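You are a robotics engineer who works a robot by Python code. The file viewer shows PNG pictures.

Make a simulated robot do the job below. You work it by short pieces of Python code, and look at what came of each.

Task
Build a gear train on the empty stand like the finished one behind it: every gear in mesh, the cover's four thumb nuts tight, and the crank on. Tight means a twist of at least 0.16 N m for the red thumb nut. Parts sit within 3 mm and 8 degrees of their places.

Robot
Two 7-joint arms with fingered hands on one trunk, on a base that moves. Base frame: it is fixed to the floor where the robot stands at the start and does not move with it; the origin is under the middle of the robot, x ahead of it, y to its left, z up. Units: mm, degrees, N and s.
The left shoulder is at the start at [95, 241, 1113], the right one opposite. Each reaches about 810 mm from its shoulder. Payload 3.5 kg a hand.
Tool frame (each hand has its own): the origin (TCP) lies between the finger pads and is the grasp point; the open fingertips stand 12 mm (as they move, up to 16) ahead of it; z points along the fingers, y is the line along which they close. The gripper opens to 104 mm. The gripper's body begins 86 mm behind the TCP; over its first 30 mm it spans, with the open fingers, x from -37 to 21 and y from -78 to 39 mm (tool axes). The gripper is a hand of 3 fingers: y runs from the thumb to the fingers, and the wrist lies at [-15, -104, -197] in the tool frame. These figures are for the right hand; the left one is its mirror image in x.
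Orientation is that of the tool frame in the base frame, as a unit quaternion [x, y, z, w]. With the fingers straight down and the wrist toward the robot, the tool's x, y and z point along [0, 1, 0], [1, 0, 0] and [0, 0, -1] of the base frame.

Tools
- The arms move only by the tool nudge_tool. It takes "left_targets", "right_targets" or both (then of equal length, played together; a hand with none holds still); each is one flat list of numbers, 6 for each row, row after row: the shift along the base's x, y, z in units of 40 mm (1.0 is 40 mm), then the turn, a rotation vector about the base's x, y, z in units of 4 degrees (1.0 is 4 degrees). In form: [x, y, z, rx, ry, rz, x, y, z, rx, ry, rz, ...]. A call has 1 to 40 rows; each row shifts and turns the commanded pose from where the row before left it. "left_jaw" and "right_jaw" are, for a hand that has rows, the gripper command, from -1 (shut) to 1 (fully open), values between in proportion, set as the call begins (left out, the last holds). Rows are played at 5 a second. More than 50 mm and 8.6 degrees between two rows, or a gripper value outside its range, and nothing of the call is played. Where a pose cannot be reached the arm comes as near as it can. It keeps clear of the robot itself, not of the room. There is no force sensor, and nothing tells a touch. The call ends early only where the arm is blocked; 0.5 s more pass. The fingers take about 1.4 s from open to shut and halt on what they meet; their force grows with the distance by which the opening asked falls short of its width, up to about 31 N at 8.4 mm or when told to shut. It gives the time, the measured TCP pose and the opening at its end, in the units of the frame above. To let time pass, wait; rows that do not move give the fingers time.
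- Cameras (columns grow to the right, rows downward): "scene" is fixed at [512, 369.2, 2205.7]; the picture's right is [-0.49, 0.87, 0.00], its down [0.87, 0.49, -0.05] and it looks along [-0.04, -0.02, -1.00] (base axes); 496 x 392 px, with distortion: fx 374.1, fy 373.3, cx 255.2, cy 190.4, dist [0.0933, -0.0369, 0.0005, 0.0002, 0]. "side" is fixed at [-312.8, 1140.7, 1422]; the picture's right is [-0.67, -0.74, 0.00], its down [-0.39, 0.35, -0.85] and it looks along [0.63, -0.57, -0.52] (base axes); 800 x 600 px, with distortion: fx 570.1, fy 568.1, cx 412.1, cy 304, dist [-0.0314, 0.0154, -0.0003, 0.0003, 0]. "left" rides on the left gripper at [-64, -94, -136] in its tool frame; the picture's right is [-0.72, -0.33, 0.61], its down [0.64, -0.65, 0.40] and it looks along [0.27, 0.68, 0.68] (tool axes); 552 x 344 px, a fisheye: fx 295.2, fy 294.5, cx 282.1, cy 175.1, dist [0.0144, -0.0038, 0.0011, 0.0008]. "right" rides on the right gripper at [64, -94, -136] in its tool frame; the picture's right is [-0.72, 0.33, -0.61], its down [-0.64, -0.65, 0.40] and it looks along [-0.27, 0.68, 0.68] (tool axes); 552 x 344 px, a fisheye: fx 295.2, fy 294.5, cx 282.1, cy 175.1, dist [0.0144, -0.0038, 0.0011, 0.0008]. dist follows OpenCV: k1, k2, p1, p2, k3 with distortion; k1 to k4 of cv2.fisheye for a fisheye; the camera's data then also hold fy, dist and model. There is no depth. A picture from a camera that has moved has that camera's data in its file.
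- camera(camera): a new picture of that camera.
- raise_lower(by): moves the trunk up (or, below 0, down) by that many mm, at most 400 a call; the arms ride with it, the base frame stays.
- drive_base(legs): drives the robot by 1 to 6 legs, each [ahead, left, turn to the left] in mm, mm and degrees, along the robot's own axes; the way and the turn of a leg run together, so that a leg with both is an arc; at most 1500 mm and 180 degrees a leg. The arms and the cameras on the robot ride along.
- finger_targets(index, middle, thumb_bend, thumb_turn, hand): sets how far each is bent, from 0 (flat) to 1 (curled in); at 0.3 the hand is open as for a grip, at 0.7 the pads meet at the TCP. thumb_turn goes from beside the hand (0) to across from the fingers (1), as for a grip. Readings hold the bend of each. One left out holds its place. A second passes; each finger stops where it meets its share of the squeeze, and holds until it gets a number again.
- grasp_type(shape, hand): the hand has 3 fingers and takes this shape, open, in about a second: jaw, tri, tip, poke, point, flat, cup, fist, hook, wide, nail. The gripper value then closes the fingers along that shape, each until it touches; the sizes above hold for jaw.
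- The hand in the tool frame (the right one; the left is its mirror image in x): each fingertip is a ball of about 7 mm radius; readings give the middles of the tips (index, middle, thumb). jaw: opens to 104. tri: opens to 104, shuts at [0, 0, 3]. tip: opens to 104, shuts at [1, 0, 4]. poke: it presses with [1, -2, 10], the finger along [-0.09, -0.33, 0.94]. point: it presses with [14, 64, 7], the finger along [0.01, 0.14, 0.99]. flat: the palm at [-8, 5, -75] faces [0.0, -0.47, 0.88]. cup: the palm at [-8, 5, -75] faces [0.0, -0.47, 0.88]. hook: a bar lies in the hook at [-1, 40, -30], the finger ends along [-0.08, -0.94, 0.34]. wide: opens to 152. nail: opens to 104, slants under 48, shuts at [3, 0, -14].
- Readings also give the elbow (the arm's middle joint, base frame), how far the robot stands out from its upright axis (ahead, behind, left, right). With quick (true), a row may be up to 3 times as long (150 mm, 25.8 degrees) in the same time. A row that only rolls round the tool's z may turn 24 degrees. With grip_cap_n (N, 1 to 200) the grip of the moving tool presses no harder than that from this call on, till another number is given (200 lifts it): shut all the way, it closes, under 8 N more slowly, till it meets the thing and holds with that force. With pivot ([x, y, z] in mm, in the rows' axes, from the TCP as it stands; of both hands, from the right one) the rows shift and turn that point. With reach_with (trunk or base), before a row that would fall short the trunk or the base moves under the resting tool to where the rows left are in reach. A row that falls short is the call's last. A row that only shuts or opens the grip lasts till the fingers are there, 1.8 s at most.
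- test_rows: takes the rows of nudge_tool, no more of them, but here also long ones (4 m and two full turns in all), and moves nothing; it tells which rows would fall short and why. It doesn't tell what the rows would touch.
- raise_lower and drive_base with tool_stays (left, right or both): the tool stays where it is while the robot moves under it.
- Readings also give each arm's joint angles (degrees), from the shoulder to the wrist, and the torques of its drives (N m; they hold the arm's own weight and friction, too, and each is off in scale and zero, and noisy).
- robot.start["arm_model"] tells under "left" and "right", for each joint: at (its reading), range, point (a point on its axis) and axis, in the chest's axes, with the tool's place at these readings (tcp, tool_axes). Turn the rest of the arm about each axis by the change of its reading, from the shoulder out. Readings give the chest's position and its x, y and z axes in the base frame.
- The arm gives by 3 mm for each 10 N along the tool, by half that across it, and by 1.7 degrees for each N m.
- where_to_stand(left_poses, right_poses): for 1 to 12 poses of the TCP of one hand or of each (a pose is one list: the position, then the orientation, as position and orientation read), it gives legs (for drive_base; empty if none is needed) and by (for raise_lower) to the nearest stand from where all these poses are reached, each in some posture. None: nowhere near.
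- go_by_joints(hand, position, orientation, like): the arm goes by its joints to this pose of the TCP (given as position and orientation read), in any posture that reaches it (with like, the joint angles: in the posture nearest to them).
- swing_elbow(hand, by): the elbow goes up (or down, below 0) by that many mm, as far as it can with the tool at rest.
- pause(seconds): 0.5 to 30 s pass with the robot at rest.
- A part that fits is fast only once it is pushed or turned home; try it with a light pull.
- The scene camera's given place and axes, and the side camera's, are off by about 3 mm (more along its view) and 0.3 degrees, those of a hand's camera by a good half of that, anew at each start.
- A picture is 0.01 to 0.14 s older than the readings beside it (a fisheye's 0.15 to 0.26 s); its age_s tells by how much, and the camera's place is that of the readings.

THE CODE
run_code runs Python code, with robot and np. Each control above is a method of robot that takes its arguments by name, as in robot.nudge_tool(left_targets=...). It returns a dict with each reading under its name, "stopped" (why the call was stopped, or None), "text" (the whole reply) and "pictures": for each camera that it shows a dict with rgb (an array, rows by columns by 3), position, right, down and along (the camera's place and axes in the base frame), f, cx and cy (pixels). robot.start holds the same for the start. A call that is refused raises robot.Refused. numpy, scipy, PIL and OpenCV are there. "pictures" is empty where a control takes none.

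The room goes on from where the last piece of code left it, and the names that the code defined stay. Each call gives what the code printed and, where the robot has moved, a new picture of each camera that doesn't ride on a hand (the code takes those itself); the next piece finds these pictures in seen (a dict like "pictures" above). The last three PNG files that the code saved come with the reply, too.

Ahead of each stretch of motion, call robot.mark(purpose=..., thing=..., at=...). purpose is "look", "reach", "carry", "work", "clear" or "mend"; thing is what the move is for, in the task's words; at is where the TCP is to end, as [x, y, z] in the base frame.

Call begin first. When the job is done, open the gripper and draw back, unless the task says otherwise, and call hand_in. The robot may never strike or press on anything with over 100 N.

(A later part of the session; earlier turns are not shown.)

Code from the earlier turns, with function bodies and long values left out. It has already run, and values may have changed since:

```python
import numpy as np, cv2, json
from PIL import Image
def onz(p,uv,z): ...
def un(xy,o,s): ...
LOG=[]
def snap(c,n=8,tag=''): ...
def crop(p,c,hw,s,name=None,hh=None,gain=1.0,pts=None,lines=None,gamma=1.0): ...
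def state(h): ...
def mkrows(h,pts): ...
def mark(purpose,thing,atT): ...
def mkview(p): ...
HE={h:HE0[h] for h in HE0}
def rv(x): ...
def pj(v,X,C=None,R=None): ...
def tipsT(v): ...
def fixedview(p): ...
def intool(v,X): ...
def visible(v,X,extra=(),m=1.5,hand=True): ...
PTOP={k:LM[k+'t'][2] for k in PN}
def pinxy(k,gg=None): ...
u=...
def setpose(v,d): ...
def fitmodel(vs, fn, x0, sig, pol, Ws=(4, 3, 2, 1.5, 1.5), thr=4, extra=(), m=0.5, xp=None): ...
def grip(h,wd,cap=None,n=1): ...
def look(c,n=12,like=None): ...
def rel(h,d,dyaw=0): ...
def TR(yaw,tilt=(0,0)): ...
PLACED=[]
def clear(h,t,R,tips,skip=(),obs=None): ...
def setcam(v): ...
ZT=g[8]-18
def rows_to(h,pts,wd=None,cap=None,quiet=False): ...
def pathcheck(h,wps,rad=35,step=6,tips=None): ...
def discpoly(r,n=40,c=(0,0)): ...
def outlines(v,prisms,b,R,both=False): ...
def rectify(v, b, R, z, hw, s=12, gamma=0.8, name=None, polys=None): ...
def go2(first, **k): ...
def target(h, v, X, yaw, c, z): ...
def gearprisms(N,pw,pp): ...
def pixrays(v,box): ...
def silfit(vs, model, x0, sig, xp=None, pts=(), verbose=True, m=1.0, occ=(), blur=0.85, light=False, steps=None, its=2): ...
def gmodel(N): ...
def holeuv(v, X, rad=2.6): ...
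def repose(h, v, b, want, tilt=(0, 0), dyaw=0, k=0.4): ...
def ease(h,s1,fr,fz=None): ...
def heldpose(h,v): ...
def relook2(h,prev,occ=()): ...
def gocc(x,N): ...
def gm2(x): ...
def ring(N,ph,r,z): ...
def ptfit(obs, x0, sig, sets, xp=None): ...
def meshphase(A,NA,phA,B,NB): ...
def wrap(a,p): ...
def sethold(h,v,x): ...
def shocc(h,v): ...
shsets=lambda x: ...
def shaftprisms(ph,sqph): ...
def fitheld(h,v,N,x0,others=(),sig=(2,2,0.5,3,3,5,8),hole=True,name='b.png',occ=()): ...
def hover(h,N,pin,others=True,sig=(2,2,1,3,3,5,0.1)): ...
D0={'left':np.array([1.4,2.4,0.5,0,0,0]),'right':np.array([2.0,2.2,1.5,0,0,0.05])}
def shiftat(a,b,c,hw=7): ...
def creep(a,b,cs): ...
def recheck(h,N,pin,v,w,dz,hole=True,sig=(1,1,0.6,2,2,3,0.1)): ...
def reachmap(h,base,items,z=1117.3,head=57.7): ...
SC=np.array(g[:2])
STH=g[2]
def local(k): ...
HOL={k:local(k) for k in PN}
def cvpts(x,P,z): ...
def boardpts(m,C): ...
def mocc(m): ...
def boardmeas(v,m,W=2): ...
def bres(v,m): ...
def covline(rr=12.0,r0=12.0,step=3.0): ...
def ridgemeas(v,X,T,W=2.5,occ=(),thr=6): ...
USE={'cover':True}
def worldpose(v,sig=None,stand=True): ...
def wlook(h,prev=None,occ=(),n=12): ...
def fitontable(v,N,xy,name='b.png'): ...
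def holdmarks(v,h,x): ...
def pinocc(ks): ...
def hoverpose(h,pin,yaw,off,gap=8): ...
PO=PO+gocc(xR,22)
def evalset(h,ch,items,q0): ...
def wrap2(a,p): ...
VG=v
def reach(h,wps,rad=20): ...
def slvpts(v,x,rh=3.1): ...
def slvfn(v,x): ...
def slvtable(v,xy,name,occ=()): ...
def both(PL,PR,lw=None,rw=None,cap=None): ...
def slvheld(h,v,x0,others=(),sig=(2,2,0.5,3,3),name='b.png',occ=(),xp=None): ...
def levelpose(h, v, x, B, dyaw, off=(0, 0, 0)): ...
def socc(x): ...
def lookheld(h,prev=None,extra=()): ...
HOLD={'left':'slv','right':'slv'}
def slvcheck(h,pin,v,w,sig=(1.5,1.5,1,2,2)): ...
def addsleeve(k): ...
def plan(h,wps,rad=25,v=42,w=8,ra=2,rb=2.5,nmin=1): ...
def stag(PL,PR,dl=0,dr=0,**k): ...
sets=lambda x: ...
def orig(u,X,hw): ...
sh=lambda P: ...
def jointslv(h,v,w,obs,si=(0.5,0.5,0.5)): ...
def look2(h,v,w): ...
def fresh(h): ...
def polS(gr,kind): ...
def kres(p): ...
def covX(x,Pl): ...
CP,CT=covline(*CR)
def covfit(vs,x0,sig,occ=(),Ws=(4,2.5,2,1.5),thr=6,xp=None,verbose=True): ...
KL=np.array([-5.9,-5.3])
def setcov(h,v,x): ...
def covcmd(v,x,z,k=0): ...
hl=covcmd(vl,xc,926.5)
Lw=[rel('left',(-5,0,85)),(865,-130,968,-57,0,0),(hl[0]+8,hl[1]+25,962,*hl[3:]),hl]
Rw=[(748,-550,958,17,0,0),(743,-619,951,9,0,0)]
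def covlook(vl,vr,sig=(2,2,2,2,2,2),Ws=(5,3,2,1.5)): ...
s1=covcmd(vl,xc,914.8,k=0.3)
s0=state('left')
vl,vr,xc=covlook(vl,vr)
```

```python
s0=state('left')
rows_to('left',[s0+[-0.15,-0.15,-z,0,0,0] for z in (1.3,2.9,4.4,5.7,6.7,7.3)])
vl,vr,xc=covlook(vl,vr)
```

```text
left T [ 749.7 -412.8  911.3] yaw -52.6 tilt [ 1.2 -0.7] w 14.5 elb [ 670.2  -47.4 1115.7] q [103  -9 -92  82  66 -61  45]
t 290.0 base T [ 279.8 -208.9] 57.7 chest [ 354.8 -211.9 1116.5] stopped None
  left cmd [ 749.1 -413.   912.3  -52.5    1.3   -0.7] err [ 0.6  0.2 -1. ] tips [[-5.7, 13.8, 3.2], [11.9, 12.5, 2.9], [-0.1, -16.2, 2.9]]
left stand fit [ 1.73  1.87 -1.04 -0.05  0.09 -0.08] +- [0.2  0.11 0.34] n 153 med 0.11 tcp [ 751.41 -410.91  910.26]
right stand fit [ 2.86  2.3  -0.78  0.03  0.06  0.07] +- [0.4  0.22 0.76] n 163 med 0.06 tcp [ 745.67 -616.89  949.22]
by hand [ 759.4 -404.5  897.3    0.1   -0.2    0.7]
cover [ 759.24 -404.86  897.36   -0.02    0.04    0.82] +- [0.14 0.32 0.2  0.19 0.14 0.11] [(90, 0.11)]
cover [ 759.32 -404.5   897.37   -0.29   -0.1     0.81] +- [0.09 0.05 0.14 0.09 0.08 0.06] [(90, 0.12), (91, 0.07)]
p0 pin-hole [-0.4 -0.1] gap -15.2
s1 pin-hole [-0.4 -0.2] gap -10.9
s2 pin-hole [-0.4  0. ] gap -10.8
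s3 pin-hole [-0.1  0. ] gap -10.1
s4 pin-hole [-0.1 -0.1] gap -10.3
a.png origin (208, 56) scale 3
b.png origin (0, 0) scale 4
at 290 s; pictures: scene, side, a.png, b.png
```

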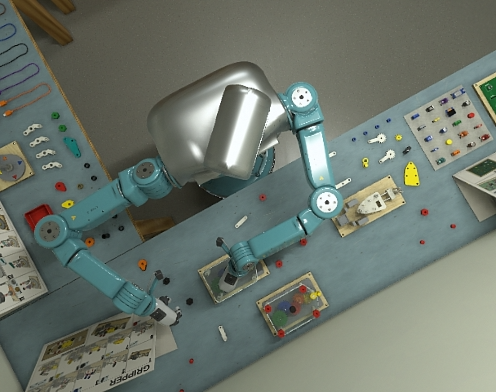

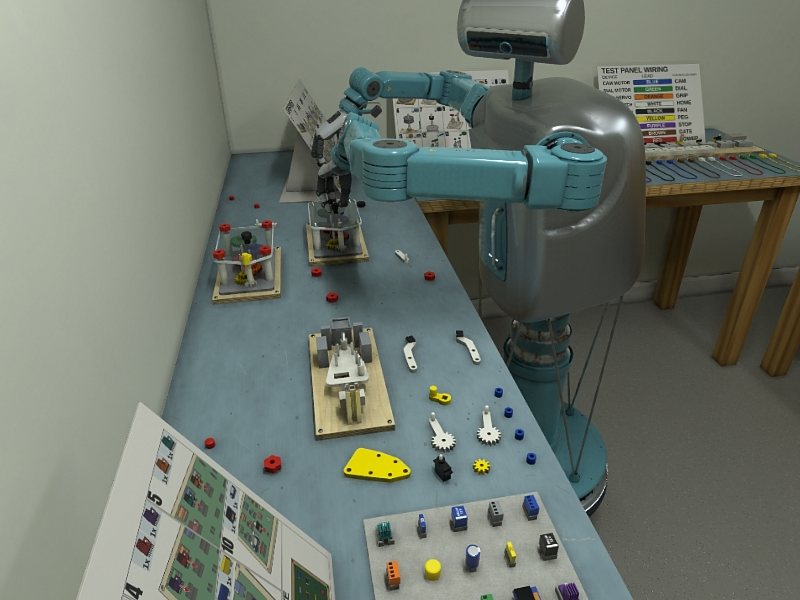

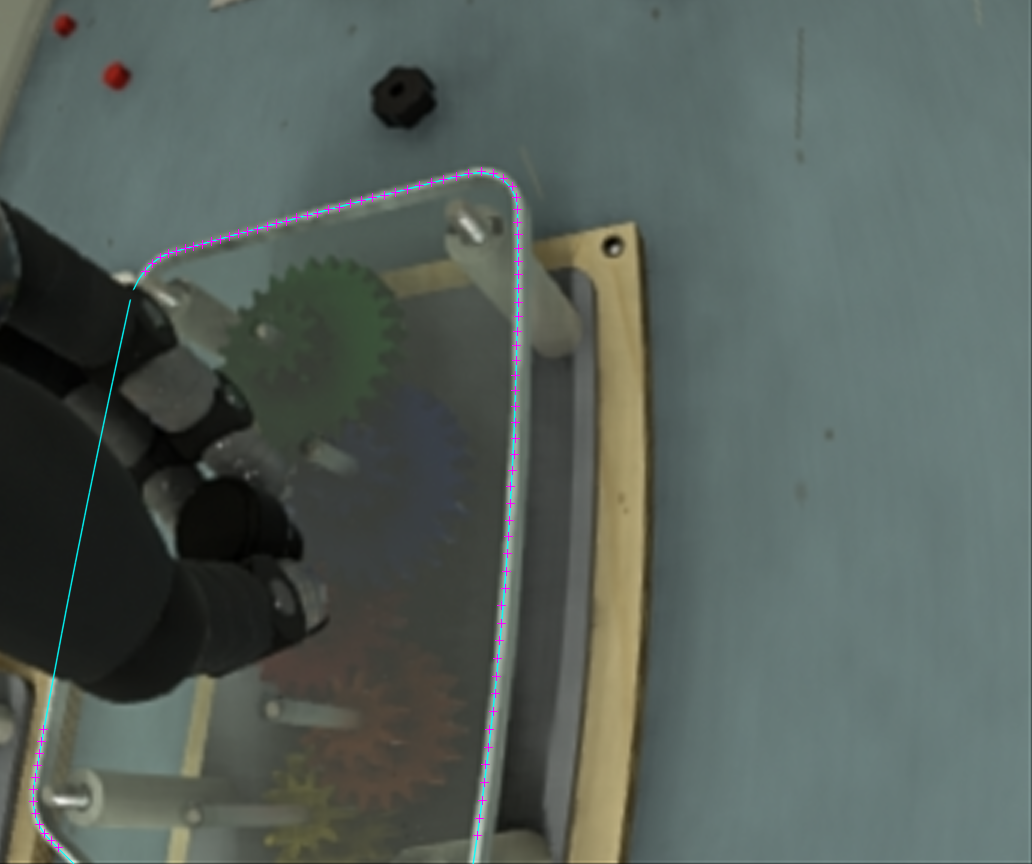

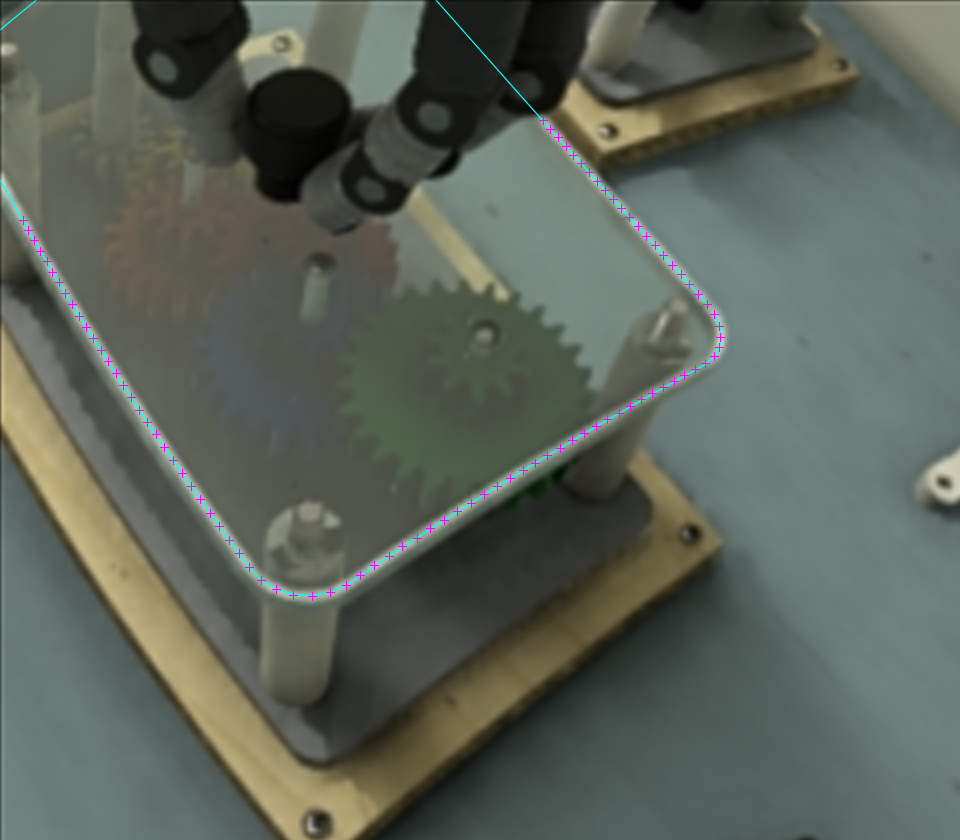

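```python
mark('clear','cover',rel('left',(0,0,50)))
grip('left',38)
vl=lookheld('left',vl); vr=lookheld('right',vr); XC,ms=covfit([vl,vr],xc,(2,2,2,2,2,2),Ws=(3,2,1.5))
b=np.r_[onz(VG,un((597,856),(330,10),6),ZT+12)[:2],ZT]
im=rectify(VG,b,np.eye(3),12,18,s=24,name='a.png',gamma=0.9,polys=[discpoly(13,60),discpoly(11,60),discpoly(3,40)])
crop(VG['p'],pj(VG,b+[0,0,6])[0],26,16,'b.png')
sd=fixedview(snap('side',16)); sc=fixedview(snap('scene',16))
NUT={'A':(569,-187),'B':(782.5,-132),'C':(810,-247),'D':(888.5,304.6)}
Image.fromarray(np.vstack([np.hstack([crop(u['p'],pj(u,np.r_[NUT[k],ZT+12])[0],hw,s,None,pts=pj(u,np.r_[NUT[k],ZT+12])) for k in NUT]) for u,hw,s in ((sd,12,14),(sc,8,21))])).save('c.png')
```

```text
left T [ 750.  -413.1  911.1] yaw -52.6 tilt [ 0.9 -0.7] w 41.4 elb [ 670.2  -47.4 1115.7] q [103  -9 -92  82  66 -61  45]
t 291.8 base T [ 279.8 -208.9] 57.7 chest [ 354.9 -212.  1116.5] stopped None
tips [[-5.8, 30.0, 3.8], [10.6, 26.2, 2.9], [0.3, -26.6, 3.3]] bend [0.53, 0.56, 0.55, 1.0]
left stand fit [ 1.07  2.04 -1.23  0.1   0.07 -0.1 ] +- [0.2  0.16 0.36] n 147 med 0.10 tcp [ 751.05 -411.03  909.87]
right stand fit [ 2.36  2.51  0.07  0.03 -0.04  0.1 ] +- [0.37 0.21 0.77] n 178 med 0.08 tcp [ 745.3  -616.71  949.87]
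cover [ 759.1  -404.49  897.14   -0.47   -0.12    0.82] +- [0.09 0.05 0.16 0.1  0.09 0.06] [(87, 0.13), (90, 0.09)]
b.png origin (405, 131) scale 16
at 292 s; pictures: scene, side, a.png, b.png, c.png
```

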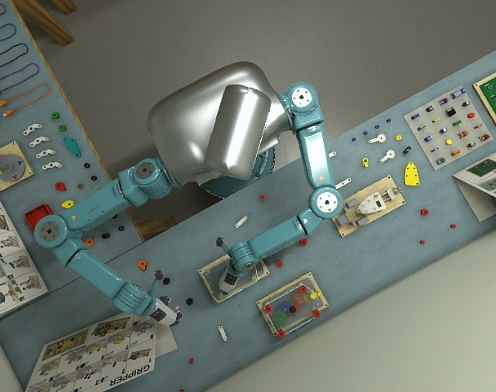

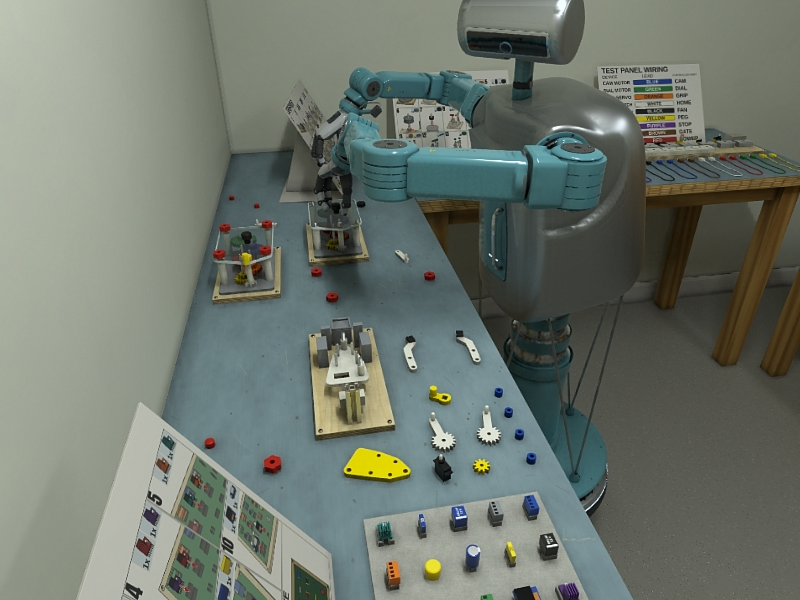

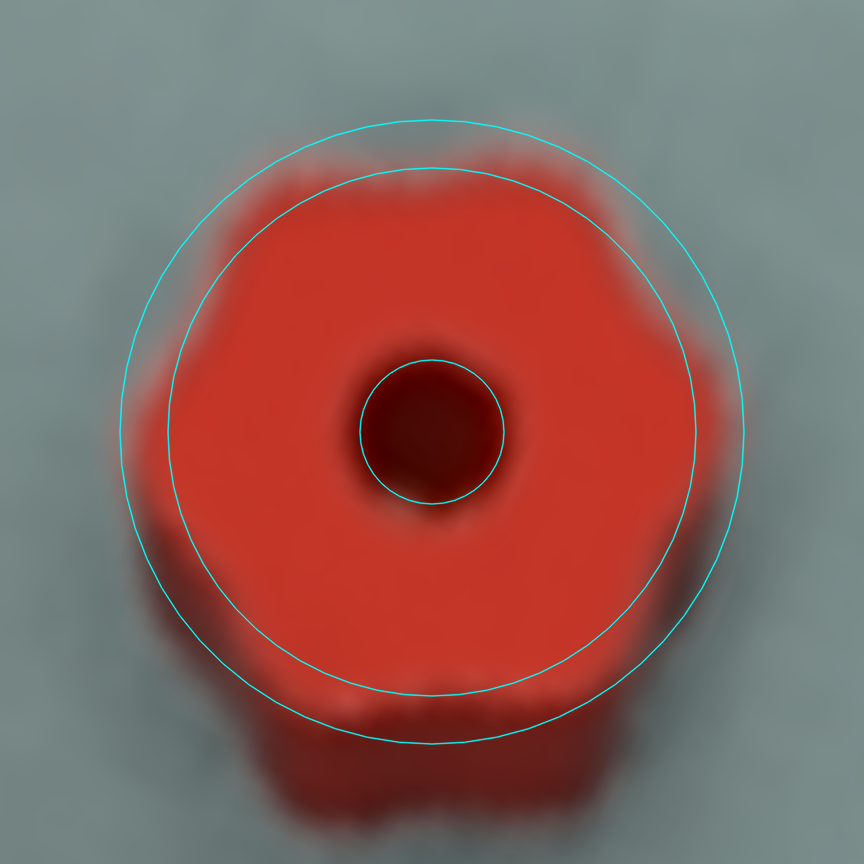

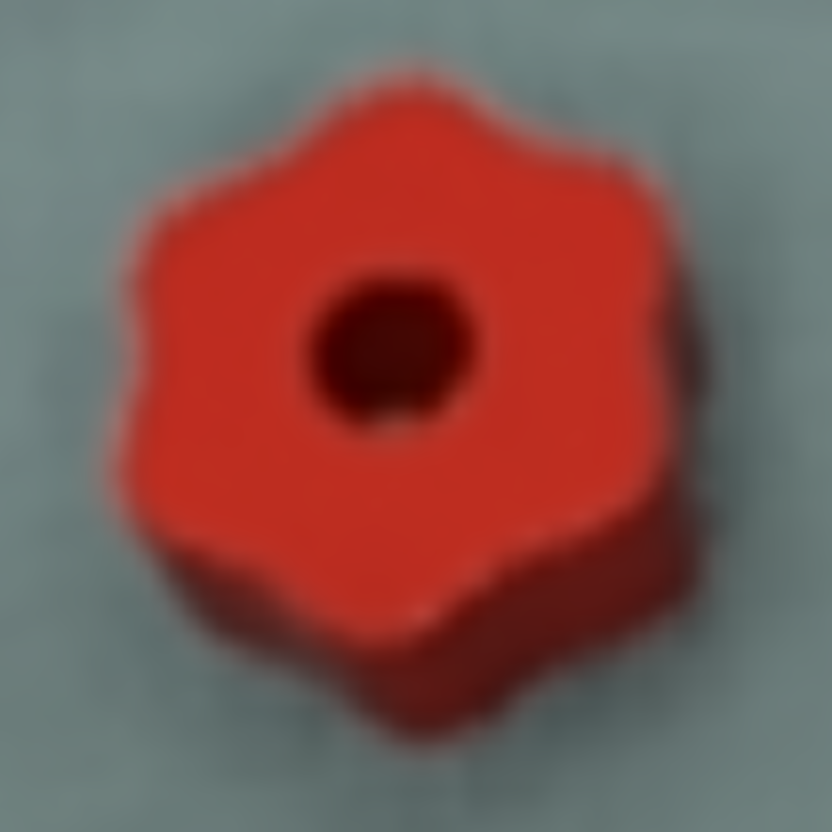

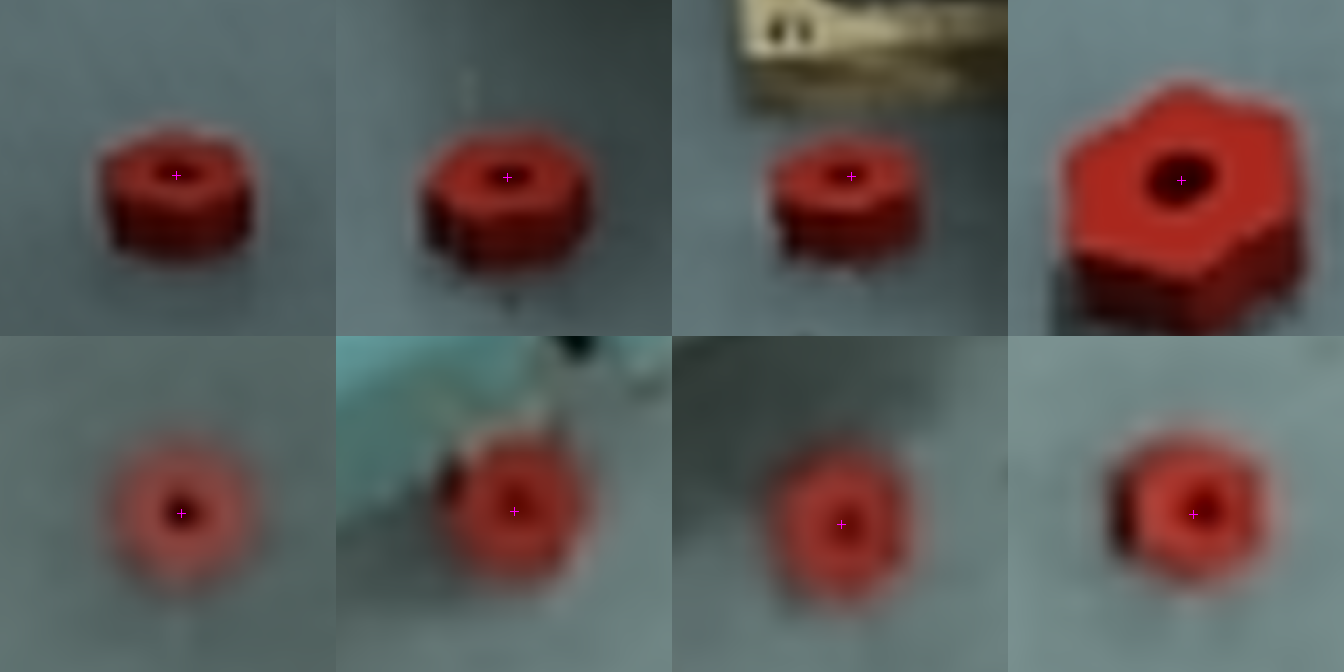

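```python
NH=12.0; NR=(11.6,0.9)
def nutpoly(ph,n=72,NR_=None):
    r0,r1=NR_ or NR; a=np.arange(n)*2*np.pi/n; r=r0+r1*np.cos(6*a); a=a+np.radians(ph); return np.c_[r*np.cos(a),r*np.sin(a)]
nmodel=lambda x:([(nutpoly(x[5]),0,NH)],x[:3],rv([x[3],x[4],0]))
def nutcal(x): return ([(nutpoly(x[5],NR_=(x[7],x[8])),0,x[6])],x[:3],rv([x[3],x[4],0]))
xx=silfit([VG],nutcal,np.r_[b,0,0,34,12,11.6,0.9],[2,2,0.05,0.05,0.05,10,3,1,0.5],steps=[.15,.15,.15,.5,.5,1,.2,.1,.1])
hu=holeuv(VG,b+[0,0,12],3.3); print('hole on z',onz(VG,hu,ZT+xx[6]))
xs=silfit([sd],nutcal,np.r_[888.2,304.7,ZT,0,0,34,12,11.6,0.9],[2,2,0.05,0.05,0.05,10,3,1,0.5],steps=[.15,.15,.15,.5,.5,1,.2,.1,.1])
pr_,b_,R=nutcal(xx); crop(VG['p'],pj(VG,b+[0,0,6])[0],26,16,'b.png',lines=outlines(VG,pr_,b_,R,True))
print([(p['id'],p['cam'],p['r']['time']) for p in LOG[-150:] if p['cam'] in('left','right')][::6])
```

```text
fit [889.94 304.46 819.66  -0.    -0.    33.82  10.57  11.42   0.96] +- [0.14 0.05 0.05 0.05 0.05 0.64 0.38 0.09 0.06] n [605] rms 0.24
hole on z [889.9 304.5 830.2]
fit [888.95 303.81 819.66   0.    -0.    33.12  11.14  11.46   0.93] +- [0.15 0.38 0.05 0.05 0.05 2.06 0.62 0.22 0.25] n [289] rms 0.25
b.png origin (405, 131) scale 16
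[(98, 'left', 109.8), (104, 'left', 117.3), (112, 'right', 126.2), (118, 'right', 132.8), (124, 'right', 137.1), (130, 'left', 146.5), (136, 'right', 155.8), (142, 'right', 160.1), (148, 'right', 169.1), (155, 'left', 175.8), (161, 'left', 180.5), (169, 'left', 197.0), (175, 'left', 201.2), (181, 'right', 210.2), (187, 'left', 217.8), (193, 'right', 225.9), (200, 'right', 229.6), (206, 'left', 241.7), (212, 'right', 249.4), (220, 'right', 265.3), (226, 'right', 268.7), (234, 'left', 279.0), (240, 'left', 288.6)]
at 292 s; pictures: b.png
```

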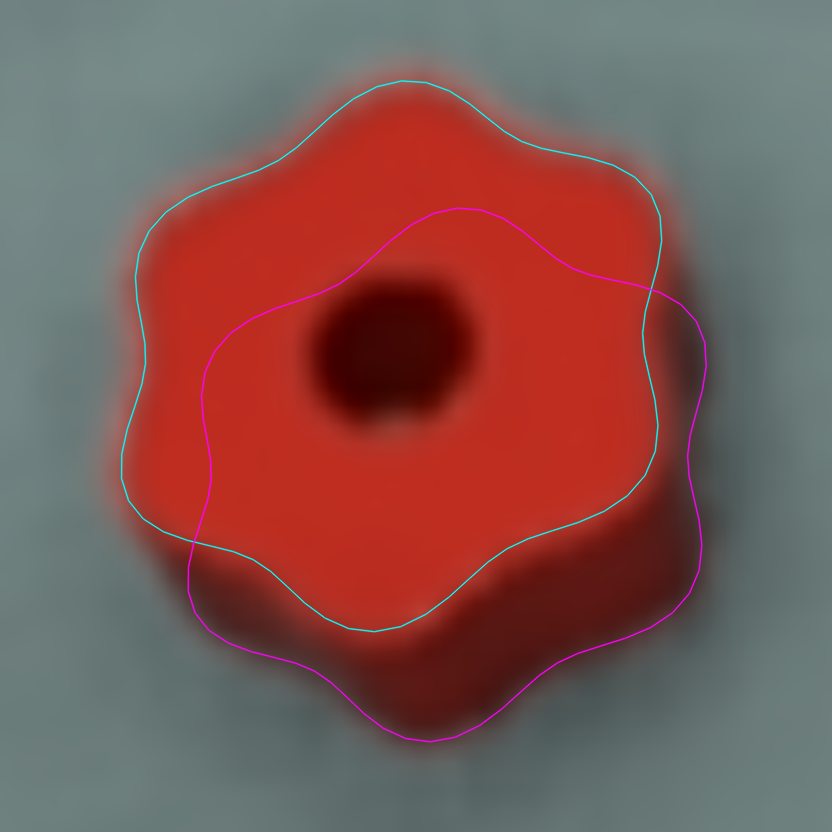

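```python
NH=11.0; NR=(11.55,0.95)
def nutphase(v,X,z):
    im=v['p']['img']; red=(im[...,0]-im[...,1]).astype(np.float32); a=np.radians(np.arange(0,360,3)); tot=0
    for r_ in (11,11.6,12.2):
        P=np.c_[X[0]+r_*np.cos(a),X[1]+r_*np.sin(a),np.full(len(a),z)]; uv=pj(v,P).astype(np.float32); ok=visible(v,P,m=1); f=cv2.remap(red,uv[:,:1],uv[:,1:],cv2.INTER_LINEAR).ravel(); tot+=((f-f[ok].mean())*np.exp(6j*a))[ok].sum()
    return np.degrees(np.angle(tot))/6
def nuttable(v,xy,name=None,zs=0.05):
    X=onz(v,holeuv(v,np.r_[xy,ZT+NH],3.3),ZT+NH); ph=nutphase(v,X,ZT+NH)
    x=silfit([v],nmodel,np.r_[X[:2],ZT,0,0,ph],[2,2,zs,0.05,0.05,10],pts=[(v,(0,0,NH),holeuv(v,X,3.3),0.3)],steps=[.15,.15,.15,.5,.5,1]); pr_,b,R=nmodel(x)
    print('hole',np.round(X,1),'phase0 %.1f'%ph,'in tool',intool(v,b) if v['cam'] in HE else '')
    if name: crop(v['p'],pj(v,b+[0,0,6])[0],40,11,name,gamma=0.8,lines=outlines(v,pr_,b,R,True))
    return x
NX={'D':np.r_[888.6,304.6,ZT,0,0,33.8]}
for t_,ks in ((168.0,'AB'),(275.7,'BC')):
    p=[p for p in LOG if p['cam']=='right' and abs(p['r']['time']-t_)<0.06][0]; u=mkview(p); setcam(u); setpose(u,D0['right']); u['occ']=PO; USE['cover']=True; worldpose(u); USE['cover']=False
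    for k in ks: NX[k]=nuttable(u,np.array(NUT[k])); print(k,np.round(NX[k],1))
```

```text
right world fit [ 1.5   1.65  1.05 -0.03 -0.12 -0.03] +- [0.32 0.42 0.41] n 28 51 103 tcp [ 669.94 -205.16  859.55]
fit [ 569.66 -186.44  819.66   -0.     -0.     25.61] +- [0.04 0.04 0.05 0.05 0.05 0.46] n [600] rms 0.27
hole [ 569.6 -186.3  830.7] phase0 25.7 in tool [ 49.6 -89.3  39.6]
A [ 569.7 -186.4  819.7   -0.    -0.    25.6]
fit [ 785.8  -130.96  819.66    0.      0.      4.06] +- [0.18 0.09 0.05 0.05 0.05 1.29] n [413] rms 0.33
hole [ 785.5 -131.   830.7] phase0 1.4 in tool [ 34.1 133.3  39.8]
B [ 785.8 -131.   819.7    0.     0.     4.1]
right world fit [ 2.19  2.23 -0.6   0.12  0.01  0.09] +- [0.13 0.15 0.21] n 316 228 0 tcp [ 754.74 -483.03  963.5 ]
Traceback (most recent call last):
  File "code238", line 16, in <module>
    for k in ks: NX[k]=nuttable(u,np.array(NUT[k])); print(k,np.round(NX[k],1))
                       ~~~~~~~~^^^^^^^^^^^^^^^^^^^^
  File "code238", line 8, in nuttable
    X=onz(v,holeuv(v,np.r_[xy,ZT+NH],3.3),ZT+NH); ph=nutphase(v,X,ZT+NH)
            ~~~~~~^^^^^^^^^^^^^^^^^^^^^^^
  File "code96", line 47, in holeuv
    hi=np.median(sub[(d>rp+1)&(d<rp+2.5)]); lo=np.median(sub[d<rp*0.6]); w=np.clip((hi-sub)/(hi-lo)*1.6-0.3,0,1)*(d<rp+1.5); c=np.array([(w*U).sum(),(w*Vv).sum()])/w.sum()
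                 ~~~^^^^^^^^^^^^^^^^^^^^^
IndexError: boolean index did not match indexed array along axis 0; size of axis is 0 but size of corresponding boolean axis is 25
at 292 s; pictures: none, as the robot has not moved
```

```python
NX['C']=nuttable(u,np.array(NUT['C'])); print(np.round(NX['C'],1))
def arcpts(k,y0,y1,z,step=8,c=(0,0)):
    n=int(np.ceil(abs(y1-y0)/step)); return np.array([np.r_[pinxy(k)-[2,2.3]-(TR(y)@np.r_[c[0],c[1],0])[:2],z,y,0,0] for y in np.linspace(y0,y1,n+1)[1:]])
def testpts(h,P):
    rows,_=mkrows(h,np.array(P,float)); t=robot.test_rows(**{h+'_targets':rows})['text']; return t.split('\n')[0][:230]
for k,y0 in (('s3',25),('s3',10),('s4',40),('s4',20),('s2',30),('s1',30)):
    p=pinxy(k)-[2,2.3]; P0=[(p[0],p[1],1100,y0,0,0)] if False else [(p[0],p[1],950,y0,0,0),(p[0],p[1],912,y0,0,0)]
    A=arcpts(k,y0,y0-300,912,step=10); print('R',k,y0,testpts('right',np.r_[P0,A]))
```

```text
fit [ 812.08 -245.26  819.66    0.     -0.    -24.84] +- [0.15 0.17 0.05 0.05 0.05 2.43] n [317] rms 0.39
hole [ 812.3 -244.8  830.7] phase0 -26.4 in tool [188.3 156.2 143.6]
[ 812.1 -245.3  819.7    0.    -0.   -24.8]
R s3 25 right hand would fall short: row 11, 12, 13, 14, 15, 16, 17, 18, 19, 20, 21, 22, 23, 24, 25, 26, 27, 28, 29, 30, 31, 32 (row 11: the arm would meet the other arm; short by 0.0 mm and 6.0 degrees; another posture of the arm reaches
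R s3 10 right hand would fall short: row 10, 11, 12, 13, 14, 15, 16, 17, 18, 19, 20, 21, 22, 23, 24, 25, 26, 27, 28, 29, 30, 31, 32 (row 10: the arm would meet the other arm; short by 0.0 mm and 12.0 degrees; another posture of the arm re
R s4 40 right hand would fall short: row 11, 12, 13, 14, 15, 16, 17, 18, 19, 20, 21, 22, 23, 24, 25, 26, 27, 28, 29, 30, 31, 32 (row 11: the arm would meet the other arm; short by 0.0 mm and 12.0 degrees; another posture of the arm reache
R s4 20 right hand would fall short: row 9, 10, 11, 12, 13, 14, 15, 16, 17, 18, 19, 20, 21, 22, 23, 24, 25, 26, 27, 28, 29, 30, 31, 32 (row 9: the arm would meet the other arm; short by 0.0 mm and 12.0 degrees; another posture of the arm 
R s2 30 right hand would fall short: row 1, 2, 3, 4, 5, 6, 7, 8, 9, 10, 11, 12, 13, 14, 15, 16, 17, 18, 19, 20, 21, 22, 23, 24, 25, 26, 27, 28, 29, 30, 31, 32 (row 1: the arm would meet the other arm; short by 40.0 mm and 3.0 degrees; ano
R s1 30 right hand would fall short: row 1, 2, 3, 4, 5, 6, 7, 8, 9, 10, 11, 12, 13, 14, 15, 16, 17, 18, 19, 20, 21, 22, 23, 24, 25, 26, 27, 28, 29, 30, 31, 32 (row 1: the arm would meet the other arm; short by 25.0 mm and 2.0 degrees; ano
at 292 s; pictures: scene, side
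```

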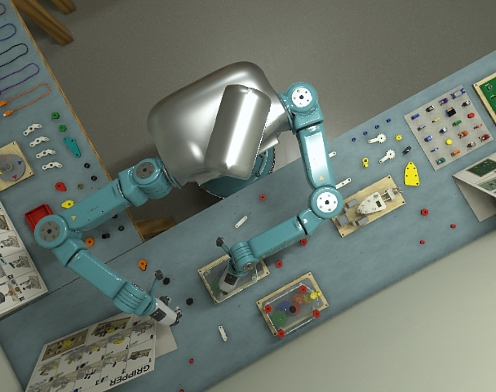

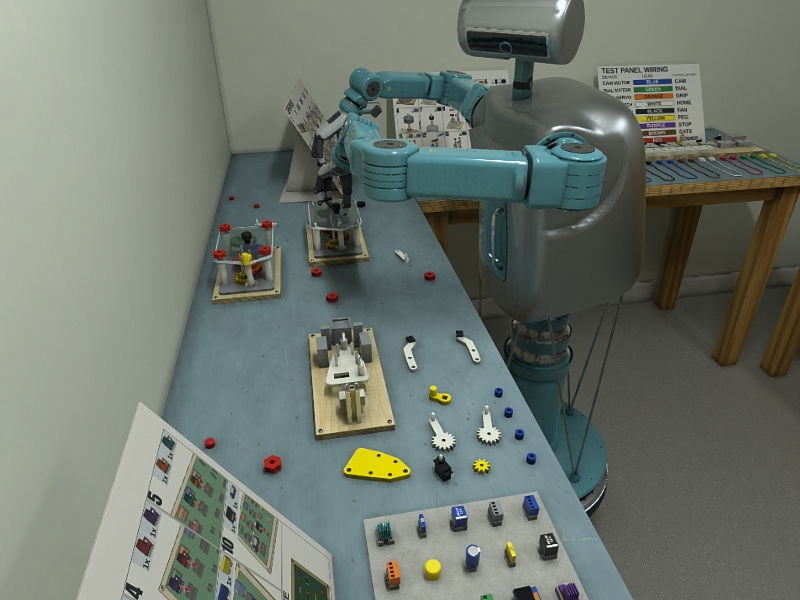

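```python
def addcover():
    PLACED.append((np.r_[covX(XC,KL[None])[0][:2],898],np.r_[covX(XC,KL[None])[0][:2],910],10.5,'knob'))
    PO.append((np.r_[covX(XC,KL[None])[0][:2],898],np.r_[covX(XC,KL[None])[0][:2],912],12))
addcover(); XC=np.r_[759.2,-404.5,897.4,0,0,0.82]
yD=-30.2; yC=38.5
eD=NX['D'][:2]-(TR(yD)@[1.4,1,0])[:2]-[0.5,3.0]; eC=NX['C'][:2]-(TR(yC)@[-1.4,1,0])[:2]-[1.8,2.2]
TO=[[6,26,4],[-11,26,4],[0,-27,3]]; print([clear('right',np.r_[eC+2,z],TR(yC),TO) for z in (900,860,831)])
Lw=[rel('left',(0,1,50)),(800,-200,962,-48,0,0),(865,200,940,-33,0,0),(eD[0]-1,eD[1]-3,895,yD,0,0),(eD[0],eD[1],856,yD,0,0)]
Rw=[(770,-480,962,18,0,0),(805,-300,958,33,0,0),(eC[0],eC[1]-2,915,yC,0,0),(eC[0],eC[1],856,yC,0,0)]
pathcheck('right',Rw,rad=20,step=4)
PL=plan('left',Lw,rad=20,ra=3); PR=plan('right',Rw,rad=20,ra=3); print(len(PL),len(PR))
mark('reach','red thumb nuts',(*NX['C'][:2],832))
stag(PL,PR,dr=7,rw=38)
vr=wlook('right'); xn=nuttable(vr,NX['C'][:2],'a.png')
vl=look('left'); setpose(vl,D0['left']); xd=nuttable(vl,NX['D'][:2]+[1,0],'b.png',zs=2)
Image.fromarray(np.vstack([vl['p']['rgb'],vr['p']['rgb']])).save('c.png')
```

```text
[(55.5, 'shaft'), (45.5, 'shaft'), (30.4, 'shaft')]
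right [ 743. -619.  951.    9.    0.    0.] q [ 130   93 -110  121 -100   63 -159] e 0.0 elbow [ 386. -755. 1108.] (131.2, 's3')
right [ 759. -537.  958.   14.    0.    0.] q [ 129   82 -110  126 -102   61 -146] e 0.0 elbow [ 440. -747. 1136.] (64.7, 's3')
right [ 775. -454.  961.   20.    0.    0.] q [ 128   67 -110  126 -104   59 -136] e 0.0 elbow [ 504. -721. 1165.] (50.3, 'knob')
right [ 791. -372.  960.   27.    0.    0.] q [ 125   52 -108  121 -105   56 -131] e 0.0 elbow [ 567. -675. 1184.] (39.9, 'knob')
right [ 806. -291.  950.   34.    0.    0.] q [ 121   38 -107  113 -106   53 -130] e 0.0 elbow [ 617. -616. 1189.] (51.2, 'shaft')
right [ 809. -248.  883.   38.    0.    0.] q [ 113   30 -109  109 -115   47 -127] e 0.0 elbow [ 646. -579. 1155.] (49.6, 'shaft')
right [ 809. -247.  862.   38.    0.    0.] q [ 111   29 -110  108 -119   46 -125] e 0.0 elbow [ 649. -577. 1143.] (44.2, 'shaft')
worst (32.0, 'knob', array([ 783., -413.,  961.,   24.,    0.,    0.]))
22 13
left T [886.1 300.2 853.4] yaw -30.4 tilt [-0.   0.1] w 36.2 elb [ 537.4  282.1 1076.5] q [ 88  62 -78  51 113 -59 -51]
right T [ 808.5 -246.8  854.9] yaw 38.6 tilt [-0.2 -0.1] w 34.7 elb [ 649.5 -577.6 1137.5] q [ 110   29 -110  108 -121   46 -124]
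t 296.7 base T [ 279.8 -208.9] 57.7 chest [ 355.  -211.9 1116.1] stopped None
  left cmd [886.5 300.9 856.  -30.2   0.    0. ] err [-0.5 -0.7 -2.6] tips [[-6.1, 26.0, 4.6], [11.2, 26.8, 4.6], [0.3, -26.6, 3.3]]
  right cmd [ 808.6 -247.   856.    38.5    0.     0. ] err [-0.2  0.2 -1.1] tips [[5.9, 25.6, 3.9], [-11.5, 26.0, 4.6], [0.2, -26.7, 2.6]]
right world fit [ 1.58  2.01 -0.33  0.06 -0.01 -0.06] +- [0.35 0.14 0.41] n 29 37 0 tcp [ 810.05 -244.77  854.57]
fit [ 812.65 -246.37  819.65   -0.      0.    -26.24] +- [0.08 0.06 0.05 0.05 0.05 0.85] n [442] rms 0.33
hole [ 812.4 -246.   830.7] phase0 -26.6 in tool [-2.8  1.  34.9]
a.png origin (212, 203) scale 11
fit [894.96 305.32 816.22   0.     0.   -26.82] +- [0.41 0.07 0.53 0.05 0.05 0.87] n [435] rms 0.26
hole [892.2 305.  830.7] phase0 -27.4 in tool [ 6.1  5.2 37.7]
b.png origin (268, 204) scale 11
at 297 s; pictures: scene, side, a.png, b.png, c.png
```

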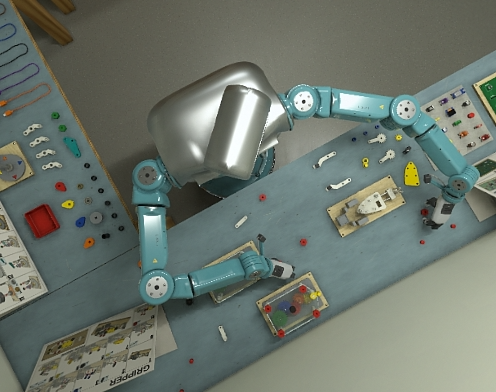

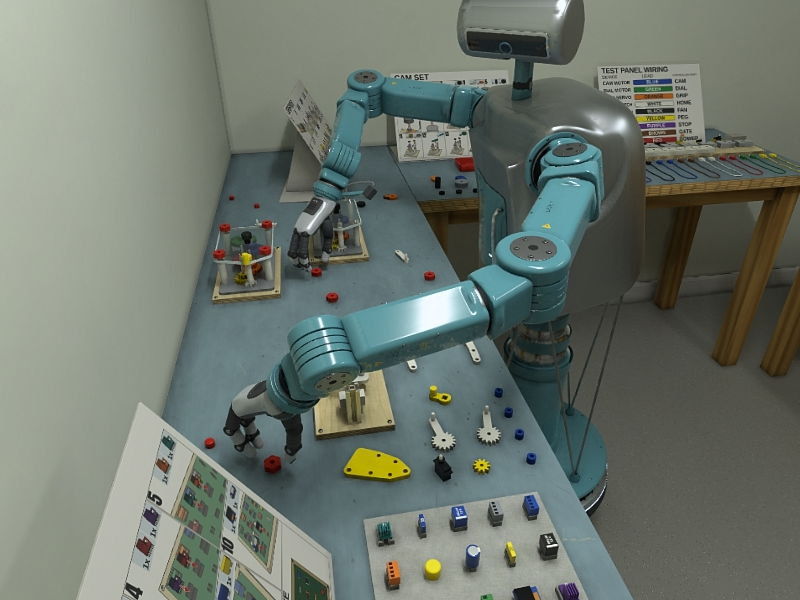

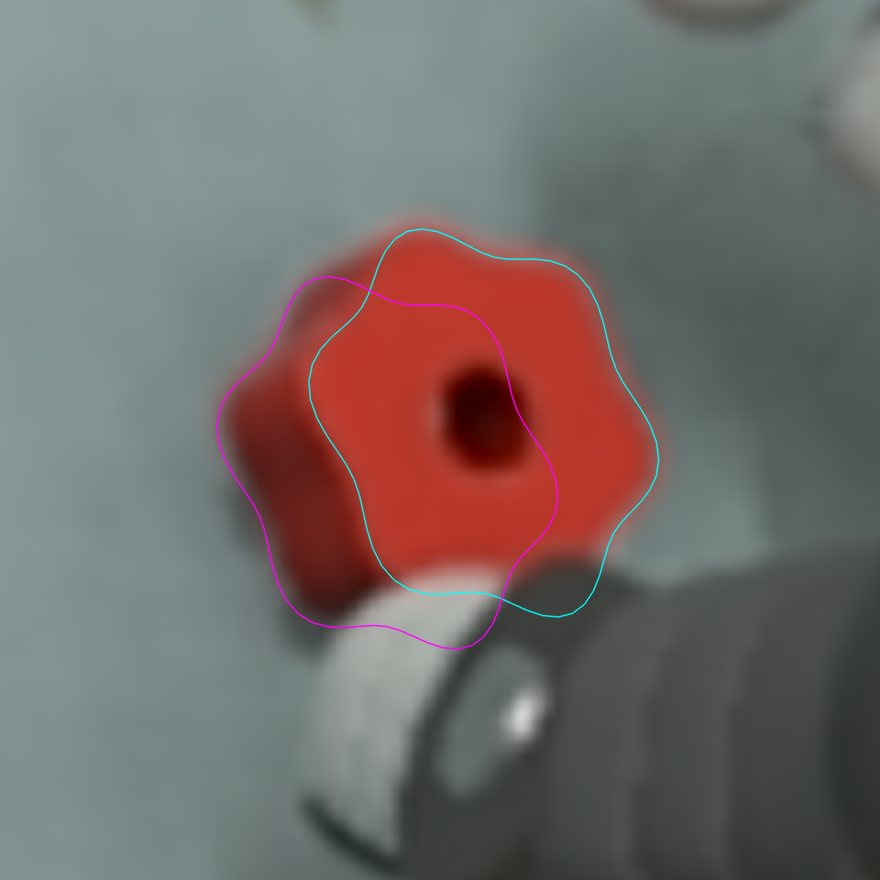

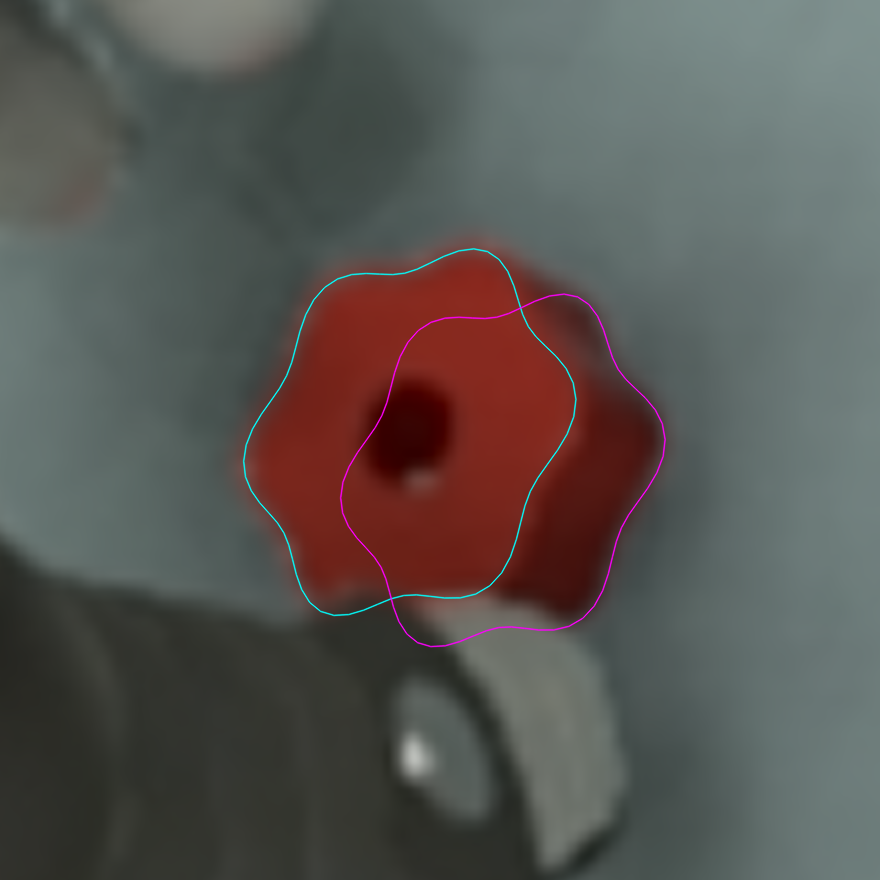

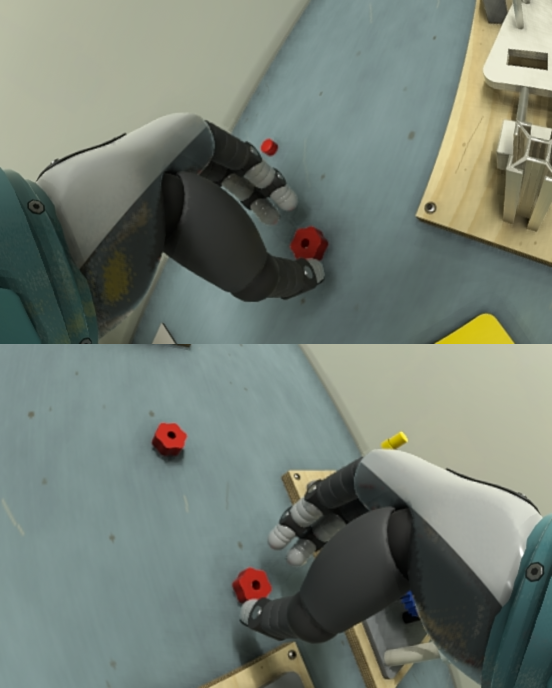

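```python
xx=silfit([vr],nutcal,np.r_[xn,11,11.55,0.95],[2,2,0.05,0.05,0.05,10,3,1,0.5],steps=[.15,.15,.15,.5,.5,1,.2,.1,.1],pts=[]); hu=holeuv(vr,xn[:3]+[0,0,11],3.3); print(onz(vr,hu,ZT+xx[6]))
xx=silfit([vl],nutcal,np.r_[892.2,305,ZT,0,0,-27,11,11.55,0.95],[2,2,0.05,0.05,0.05,10,3,1,0.5],steps=[.15,.15,.15,.5,.5,1,.2,.1,.1],pts=[])
def topedge(v,x,z=None):
    # brightness/colour edge of the top face against background and side walls
    def fn(v,x):
        P=nutpoly(x[5],90,NR_=(x[6],NR[1])); R=rv([x[3],x[4],0]); X=x[:3]+np.c_[P,np.full(len(P),NH)]@R.T; T=np.roll(X,-1,0)-np.roll(X,1,0); T/=np.linalg.norm(T,axis=1)[:,None]
        return X,T,np.cross(T,R[:,2]),np.ones(len(X),bool),np.zeros(len(X),int)
    return fn
polR=lambda gr,kind:-(gr[...,0]-gr[...,1])
for u,x_ in ((vr,xn),(vl,np.r_[892.2,305,ZT,0,0,-27])):
    x,sd_,ms,q=fitmodel([u],topedge(u,x_),np.r_[x_[:6],11.55],[2,2,0.02,0.05,0.05,10,1],polR,Ws=(2.5,1.5,1.5)); print(np.round(x,2),np.round(sd_,2),q)
sd=fixedview(snap('side',16)); crop(sd['p'],pj(sd,[888,304,845])[0],45,10,'a.png',gamma=0.7,pts=pj(sd,tipsT(vl)))
```

```text
fit [ 813.   -246.27  819.65   -0.      0.    -26.89   10.35   11.44    0.97] +- [0.18 0.08 0.05 0.05 0.05 0.77 0.4  0.13 0.07] n [438] rms 0.25
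[ 812.9 -246.   830. ]
fit [892.74 305.12 819.66   0.    -0.   -26.48  10.3   11.41   0.89] +- [0.18 0.1  0.05 0.05 0.05 0.87 0.45 0.14 0.07] n [431] rms 0.23
[ 812.4 -246.2  819.6   -0.     0.   -26.2   11.7] [0.1 0.1 0.  0.1 0.1 0.7 0.1] (69, 0.11)
[892.  305.  819.7   0.    0.  -27.1  11.7] [0.1 0.1 0.  0.1 0.1 0.7 0.1] (71, 0.12)
a.png origin (226, 409) scale 10
at 297 s; pictures: a.png
```

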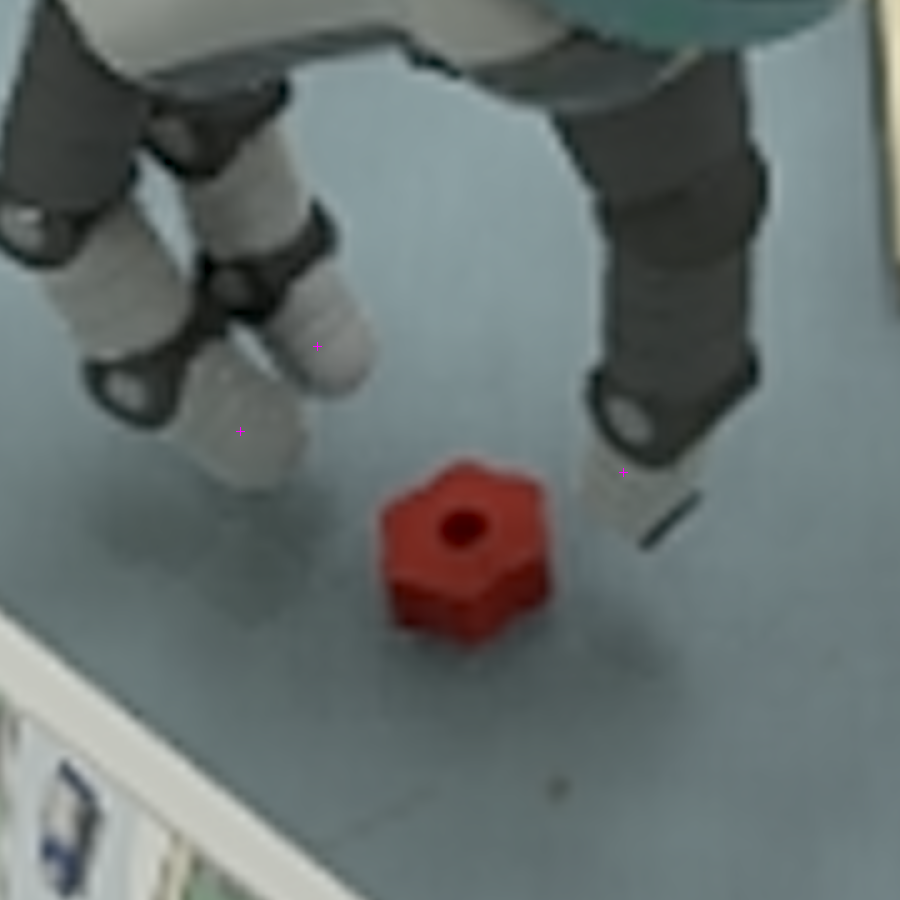

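```python
NH=10.6; NR=(11.5,0.95)
xn=nuttable(vr,xn[:2]); xd=nuttable(vl,np.array([892.2,305]))
sl=np.array(target('left',vl,xd,xd[5]-4,(1.4,1.0),ZT+12.3)); sr=np.array(target('right',vr,xn,xn[5]+60+4,(-1.4,1.0),ZT+12.3)); print(sl,sr)
fr5=[0.45,0.9,1,1,1]; fz5=[0.18,0.5,0.79,0.95,1]
both(ease('left',sl,fr5,fz5),ease('right',sr,fr5,fz5))
vr=wlook('right',vr); xn=nuttable(vr,xn[:2],'a.png')
vl=look('left'); setpose(vl,D0['left']); xd=nuttable(vl,xd[:2],'b.png')
sd=fixedview(snap('side',16)); crop(sd['p'],pj(sd,[888,304,835])[0],35,12,'c.png',gamma=0.7,pts=pj(sd,tipsT(vl)))
```

```text
fit [ 812.87 -246.28  819.66   -0.      0.    -26.76] +- [0.08 0.06 0.05 0.05 0.05 0.86] n [444] rms 0.27
hole [ 812.7 -246.   830.3] phase0 -26.6 in tool [-2.8  1.2 34.9]
fit [892.62 305.18 819.65   0.     0.   -26.77] +- [0.08 0.07 0.05 0.05 0.05 0.89] n [435] rms 0.27
hole [892.5 305.  830.3] phase0 -27.4 in tool [ 4.8  3.2 34.2]
[890.1 302.7 834.1 -30.8   0.    0. ] [ 809.8 -248.   833.4   37.2    0.     0. ]
left T [889.4 300.7 832.5] yaw -30.8 tilt [0. 0.] w 36.6 elb [ 547.3  271.7 1066.9] q [ 85  60 -77  46 115 -58 -55]
right T [ 810.4 -248.7  831.7] yaw 37.5 tilt [-0.2 -0.4] w 38.8 elb [ 652.4 -573.1 1122.4] q [ 106   29 -111  107 -125   46 -122]
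t 298.7 base T [ 279.8 -208.9] 57.7 chest [ 355.  -211.9 1116.1] stopped None
  left cmd [890.1 302.7 834.1 -30.8   0.    0. ] err [-0.6 -2.  -1.6] tips [[-6.1, 26.0, 4.6], [11.2, 26.8, 4.6], [0.3, -26.6, 3.3]]
  right cmd [ 809.8 -248.   833.4   37.2    0.     0. ] err [ 0.6 -0.7 -1.7] tips [[5.9, 25.6, 3.9], [-11.5, 26.0, 4.6], [-0.5, -27.0, 2.1]]
right world fit [ 0.71  2.91  0.27 -0.01  0.04  0.02] +- [0.4  0.12 0.38] n 21 40 0 tcp [ 811.12 -245.83  831.97]
fit [ 813.08 -246.4   819.65   -0.     -0.    -27.23] +- [0.08 0.05 0.05 0.05 0.05 0.75] n [521] rms 0.39
hole [ 813.  -246.1  830.3] phase0 -27.4 in tool [-1.6  1.2 12.3]
a.png origin (230, 193) scale 11
fit [892.19 304.64 819.66   0.    -0.   -25.4 ] +- [0.08 0.05 0.05 0.05 0.05 0.77] n [501] rms 0.32
hole [892.  304.6 830.3] phase0 -26.4 in tool [ 2.   0.4 13.3]
b.png origin (255, 198) scale 11
c.png origin (237, 424) scale 12
at 299 s; pictures: scene, side, a.png, b.png, c.png
```

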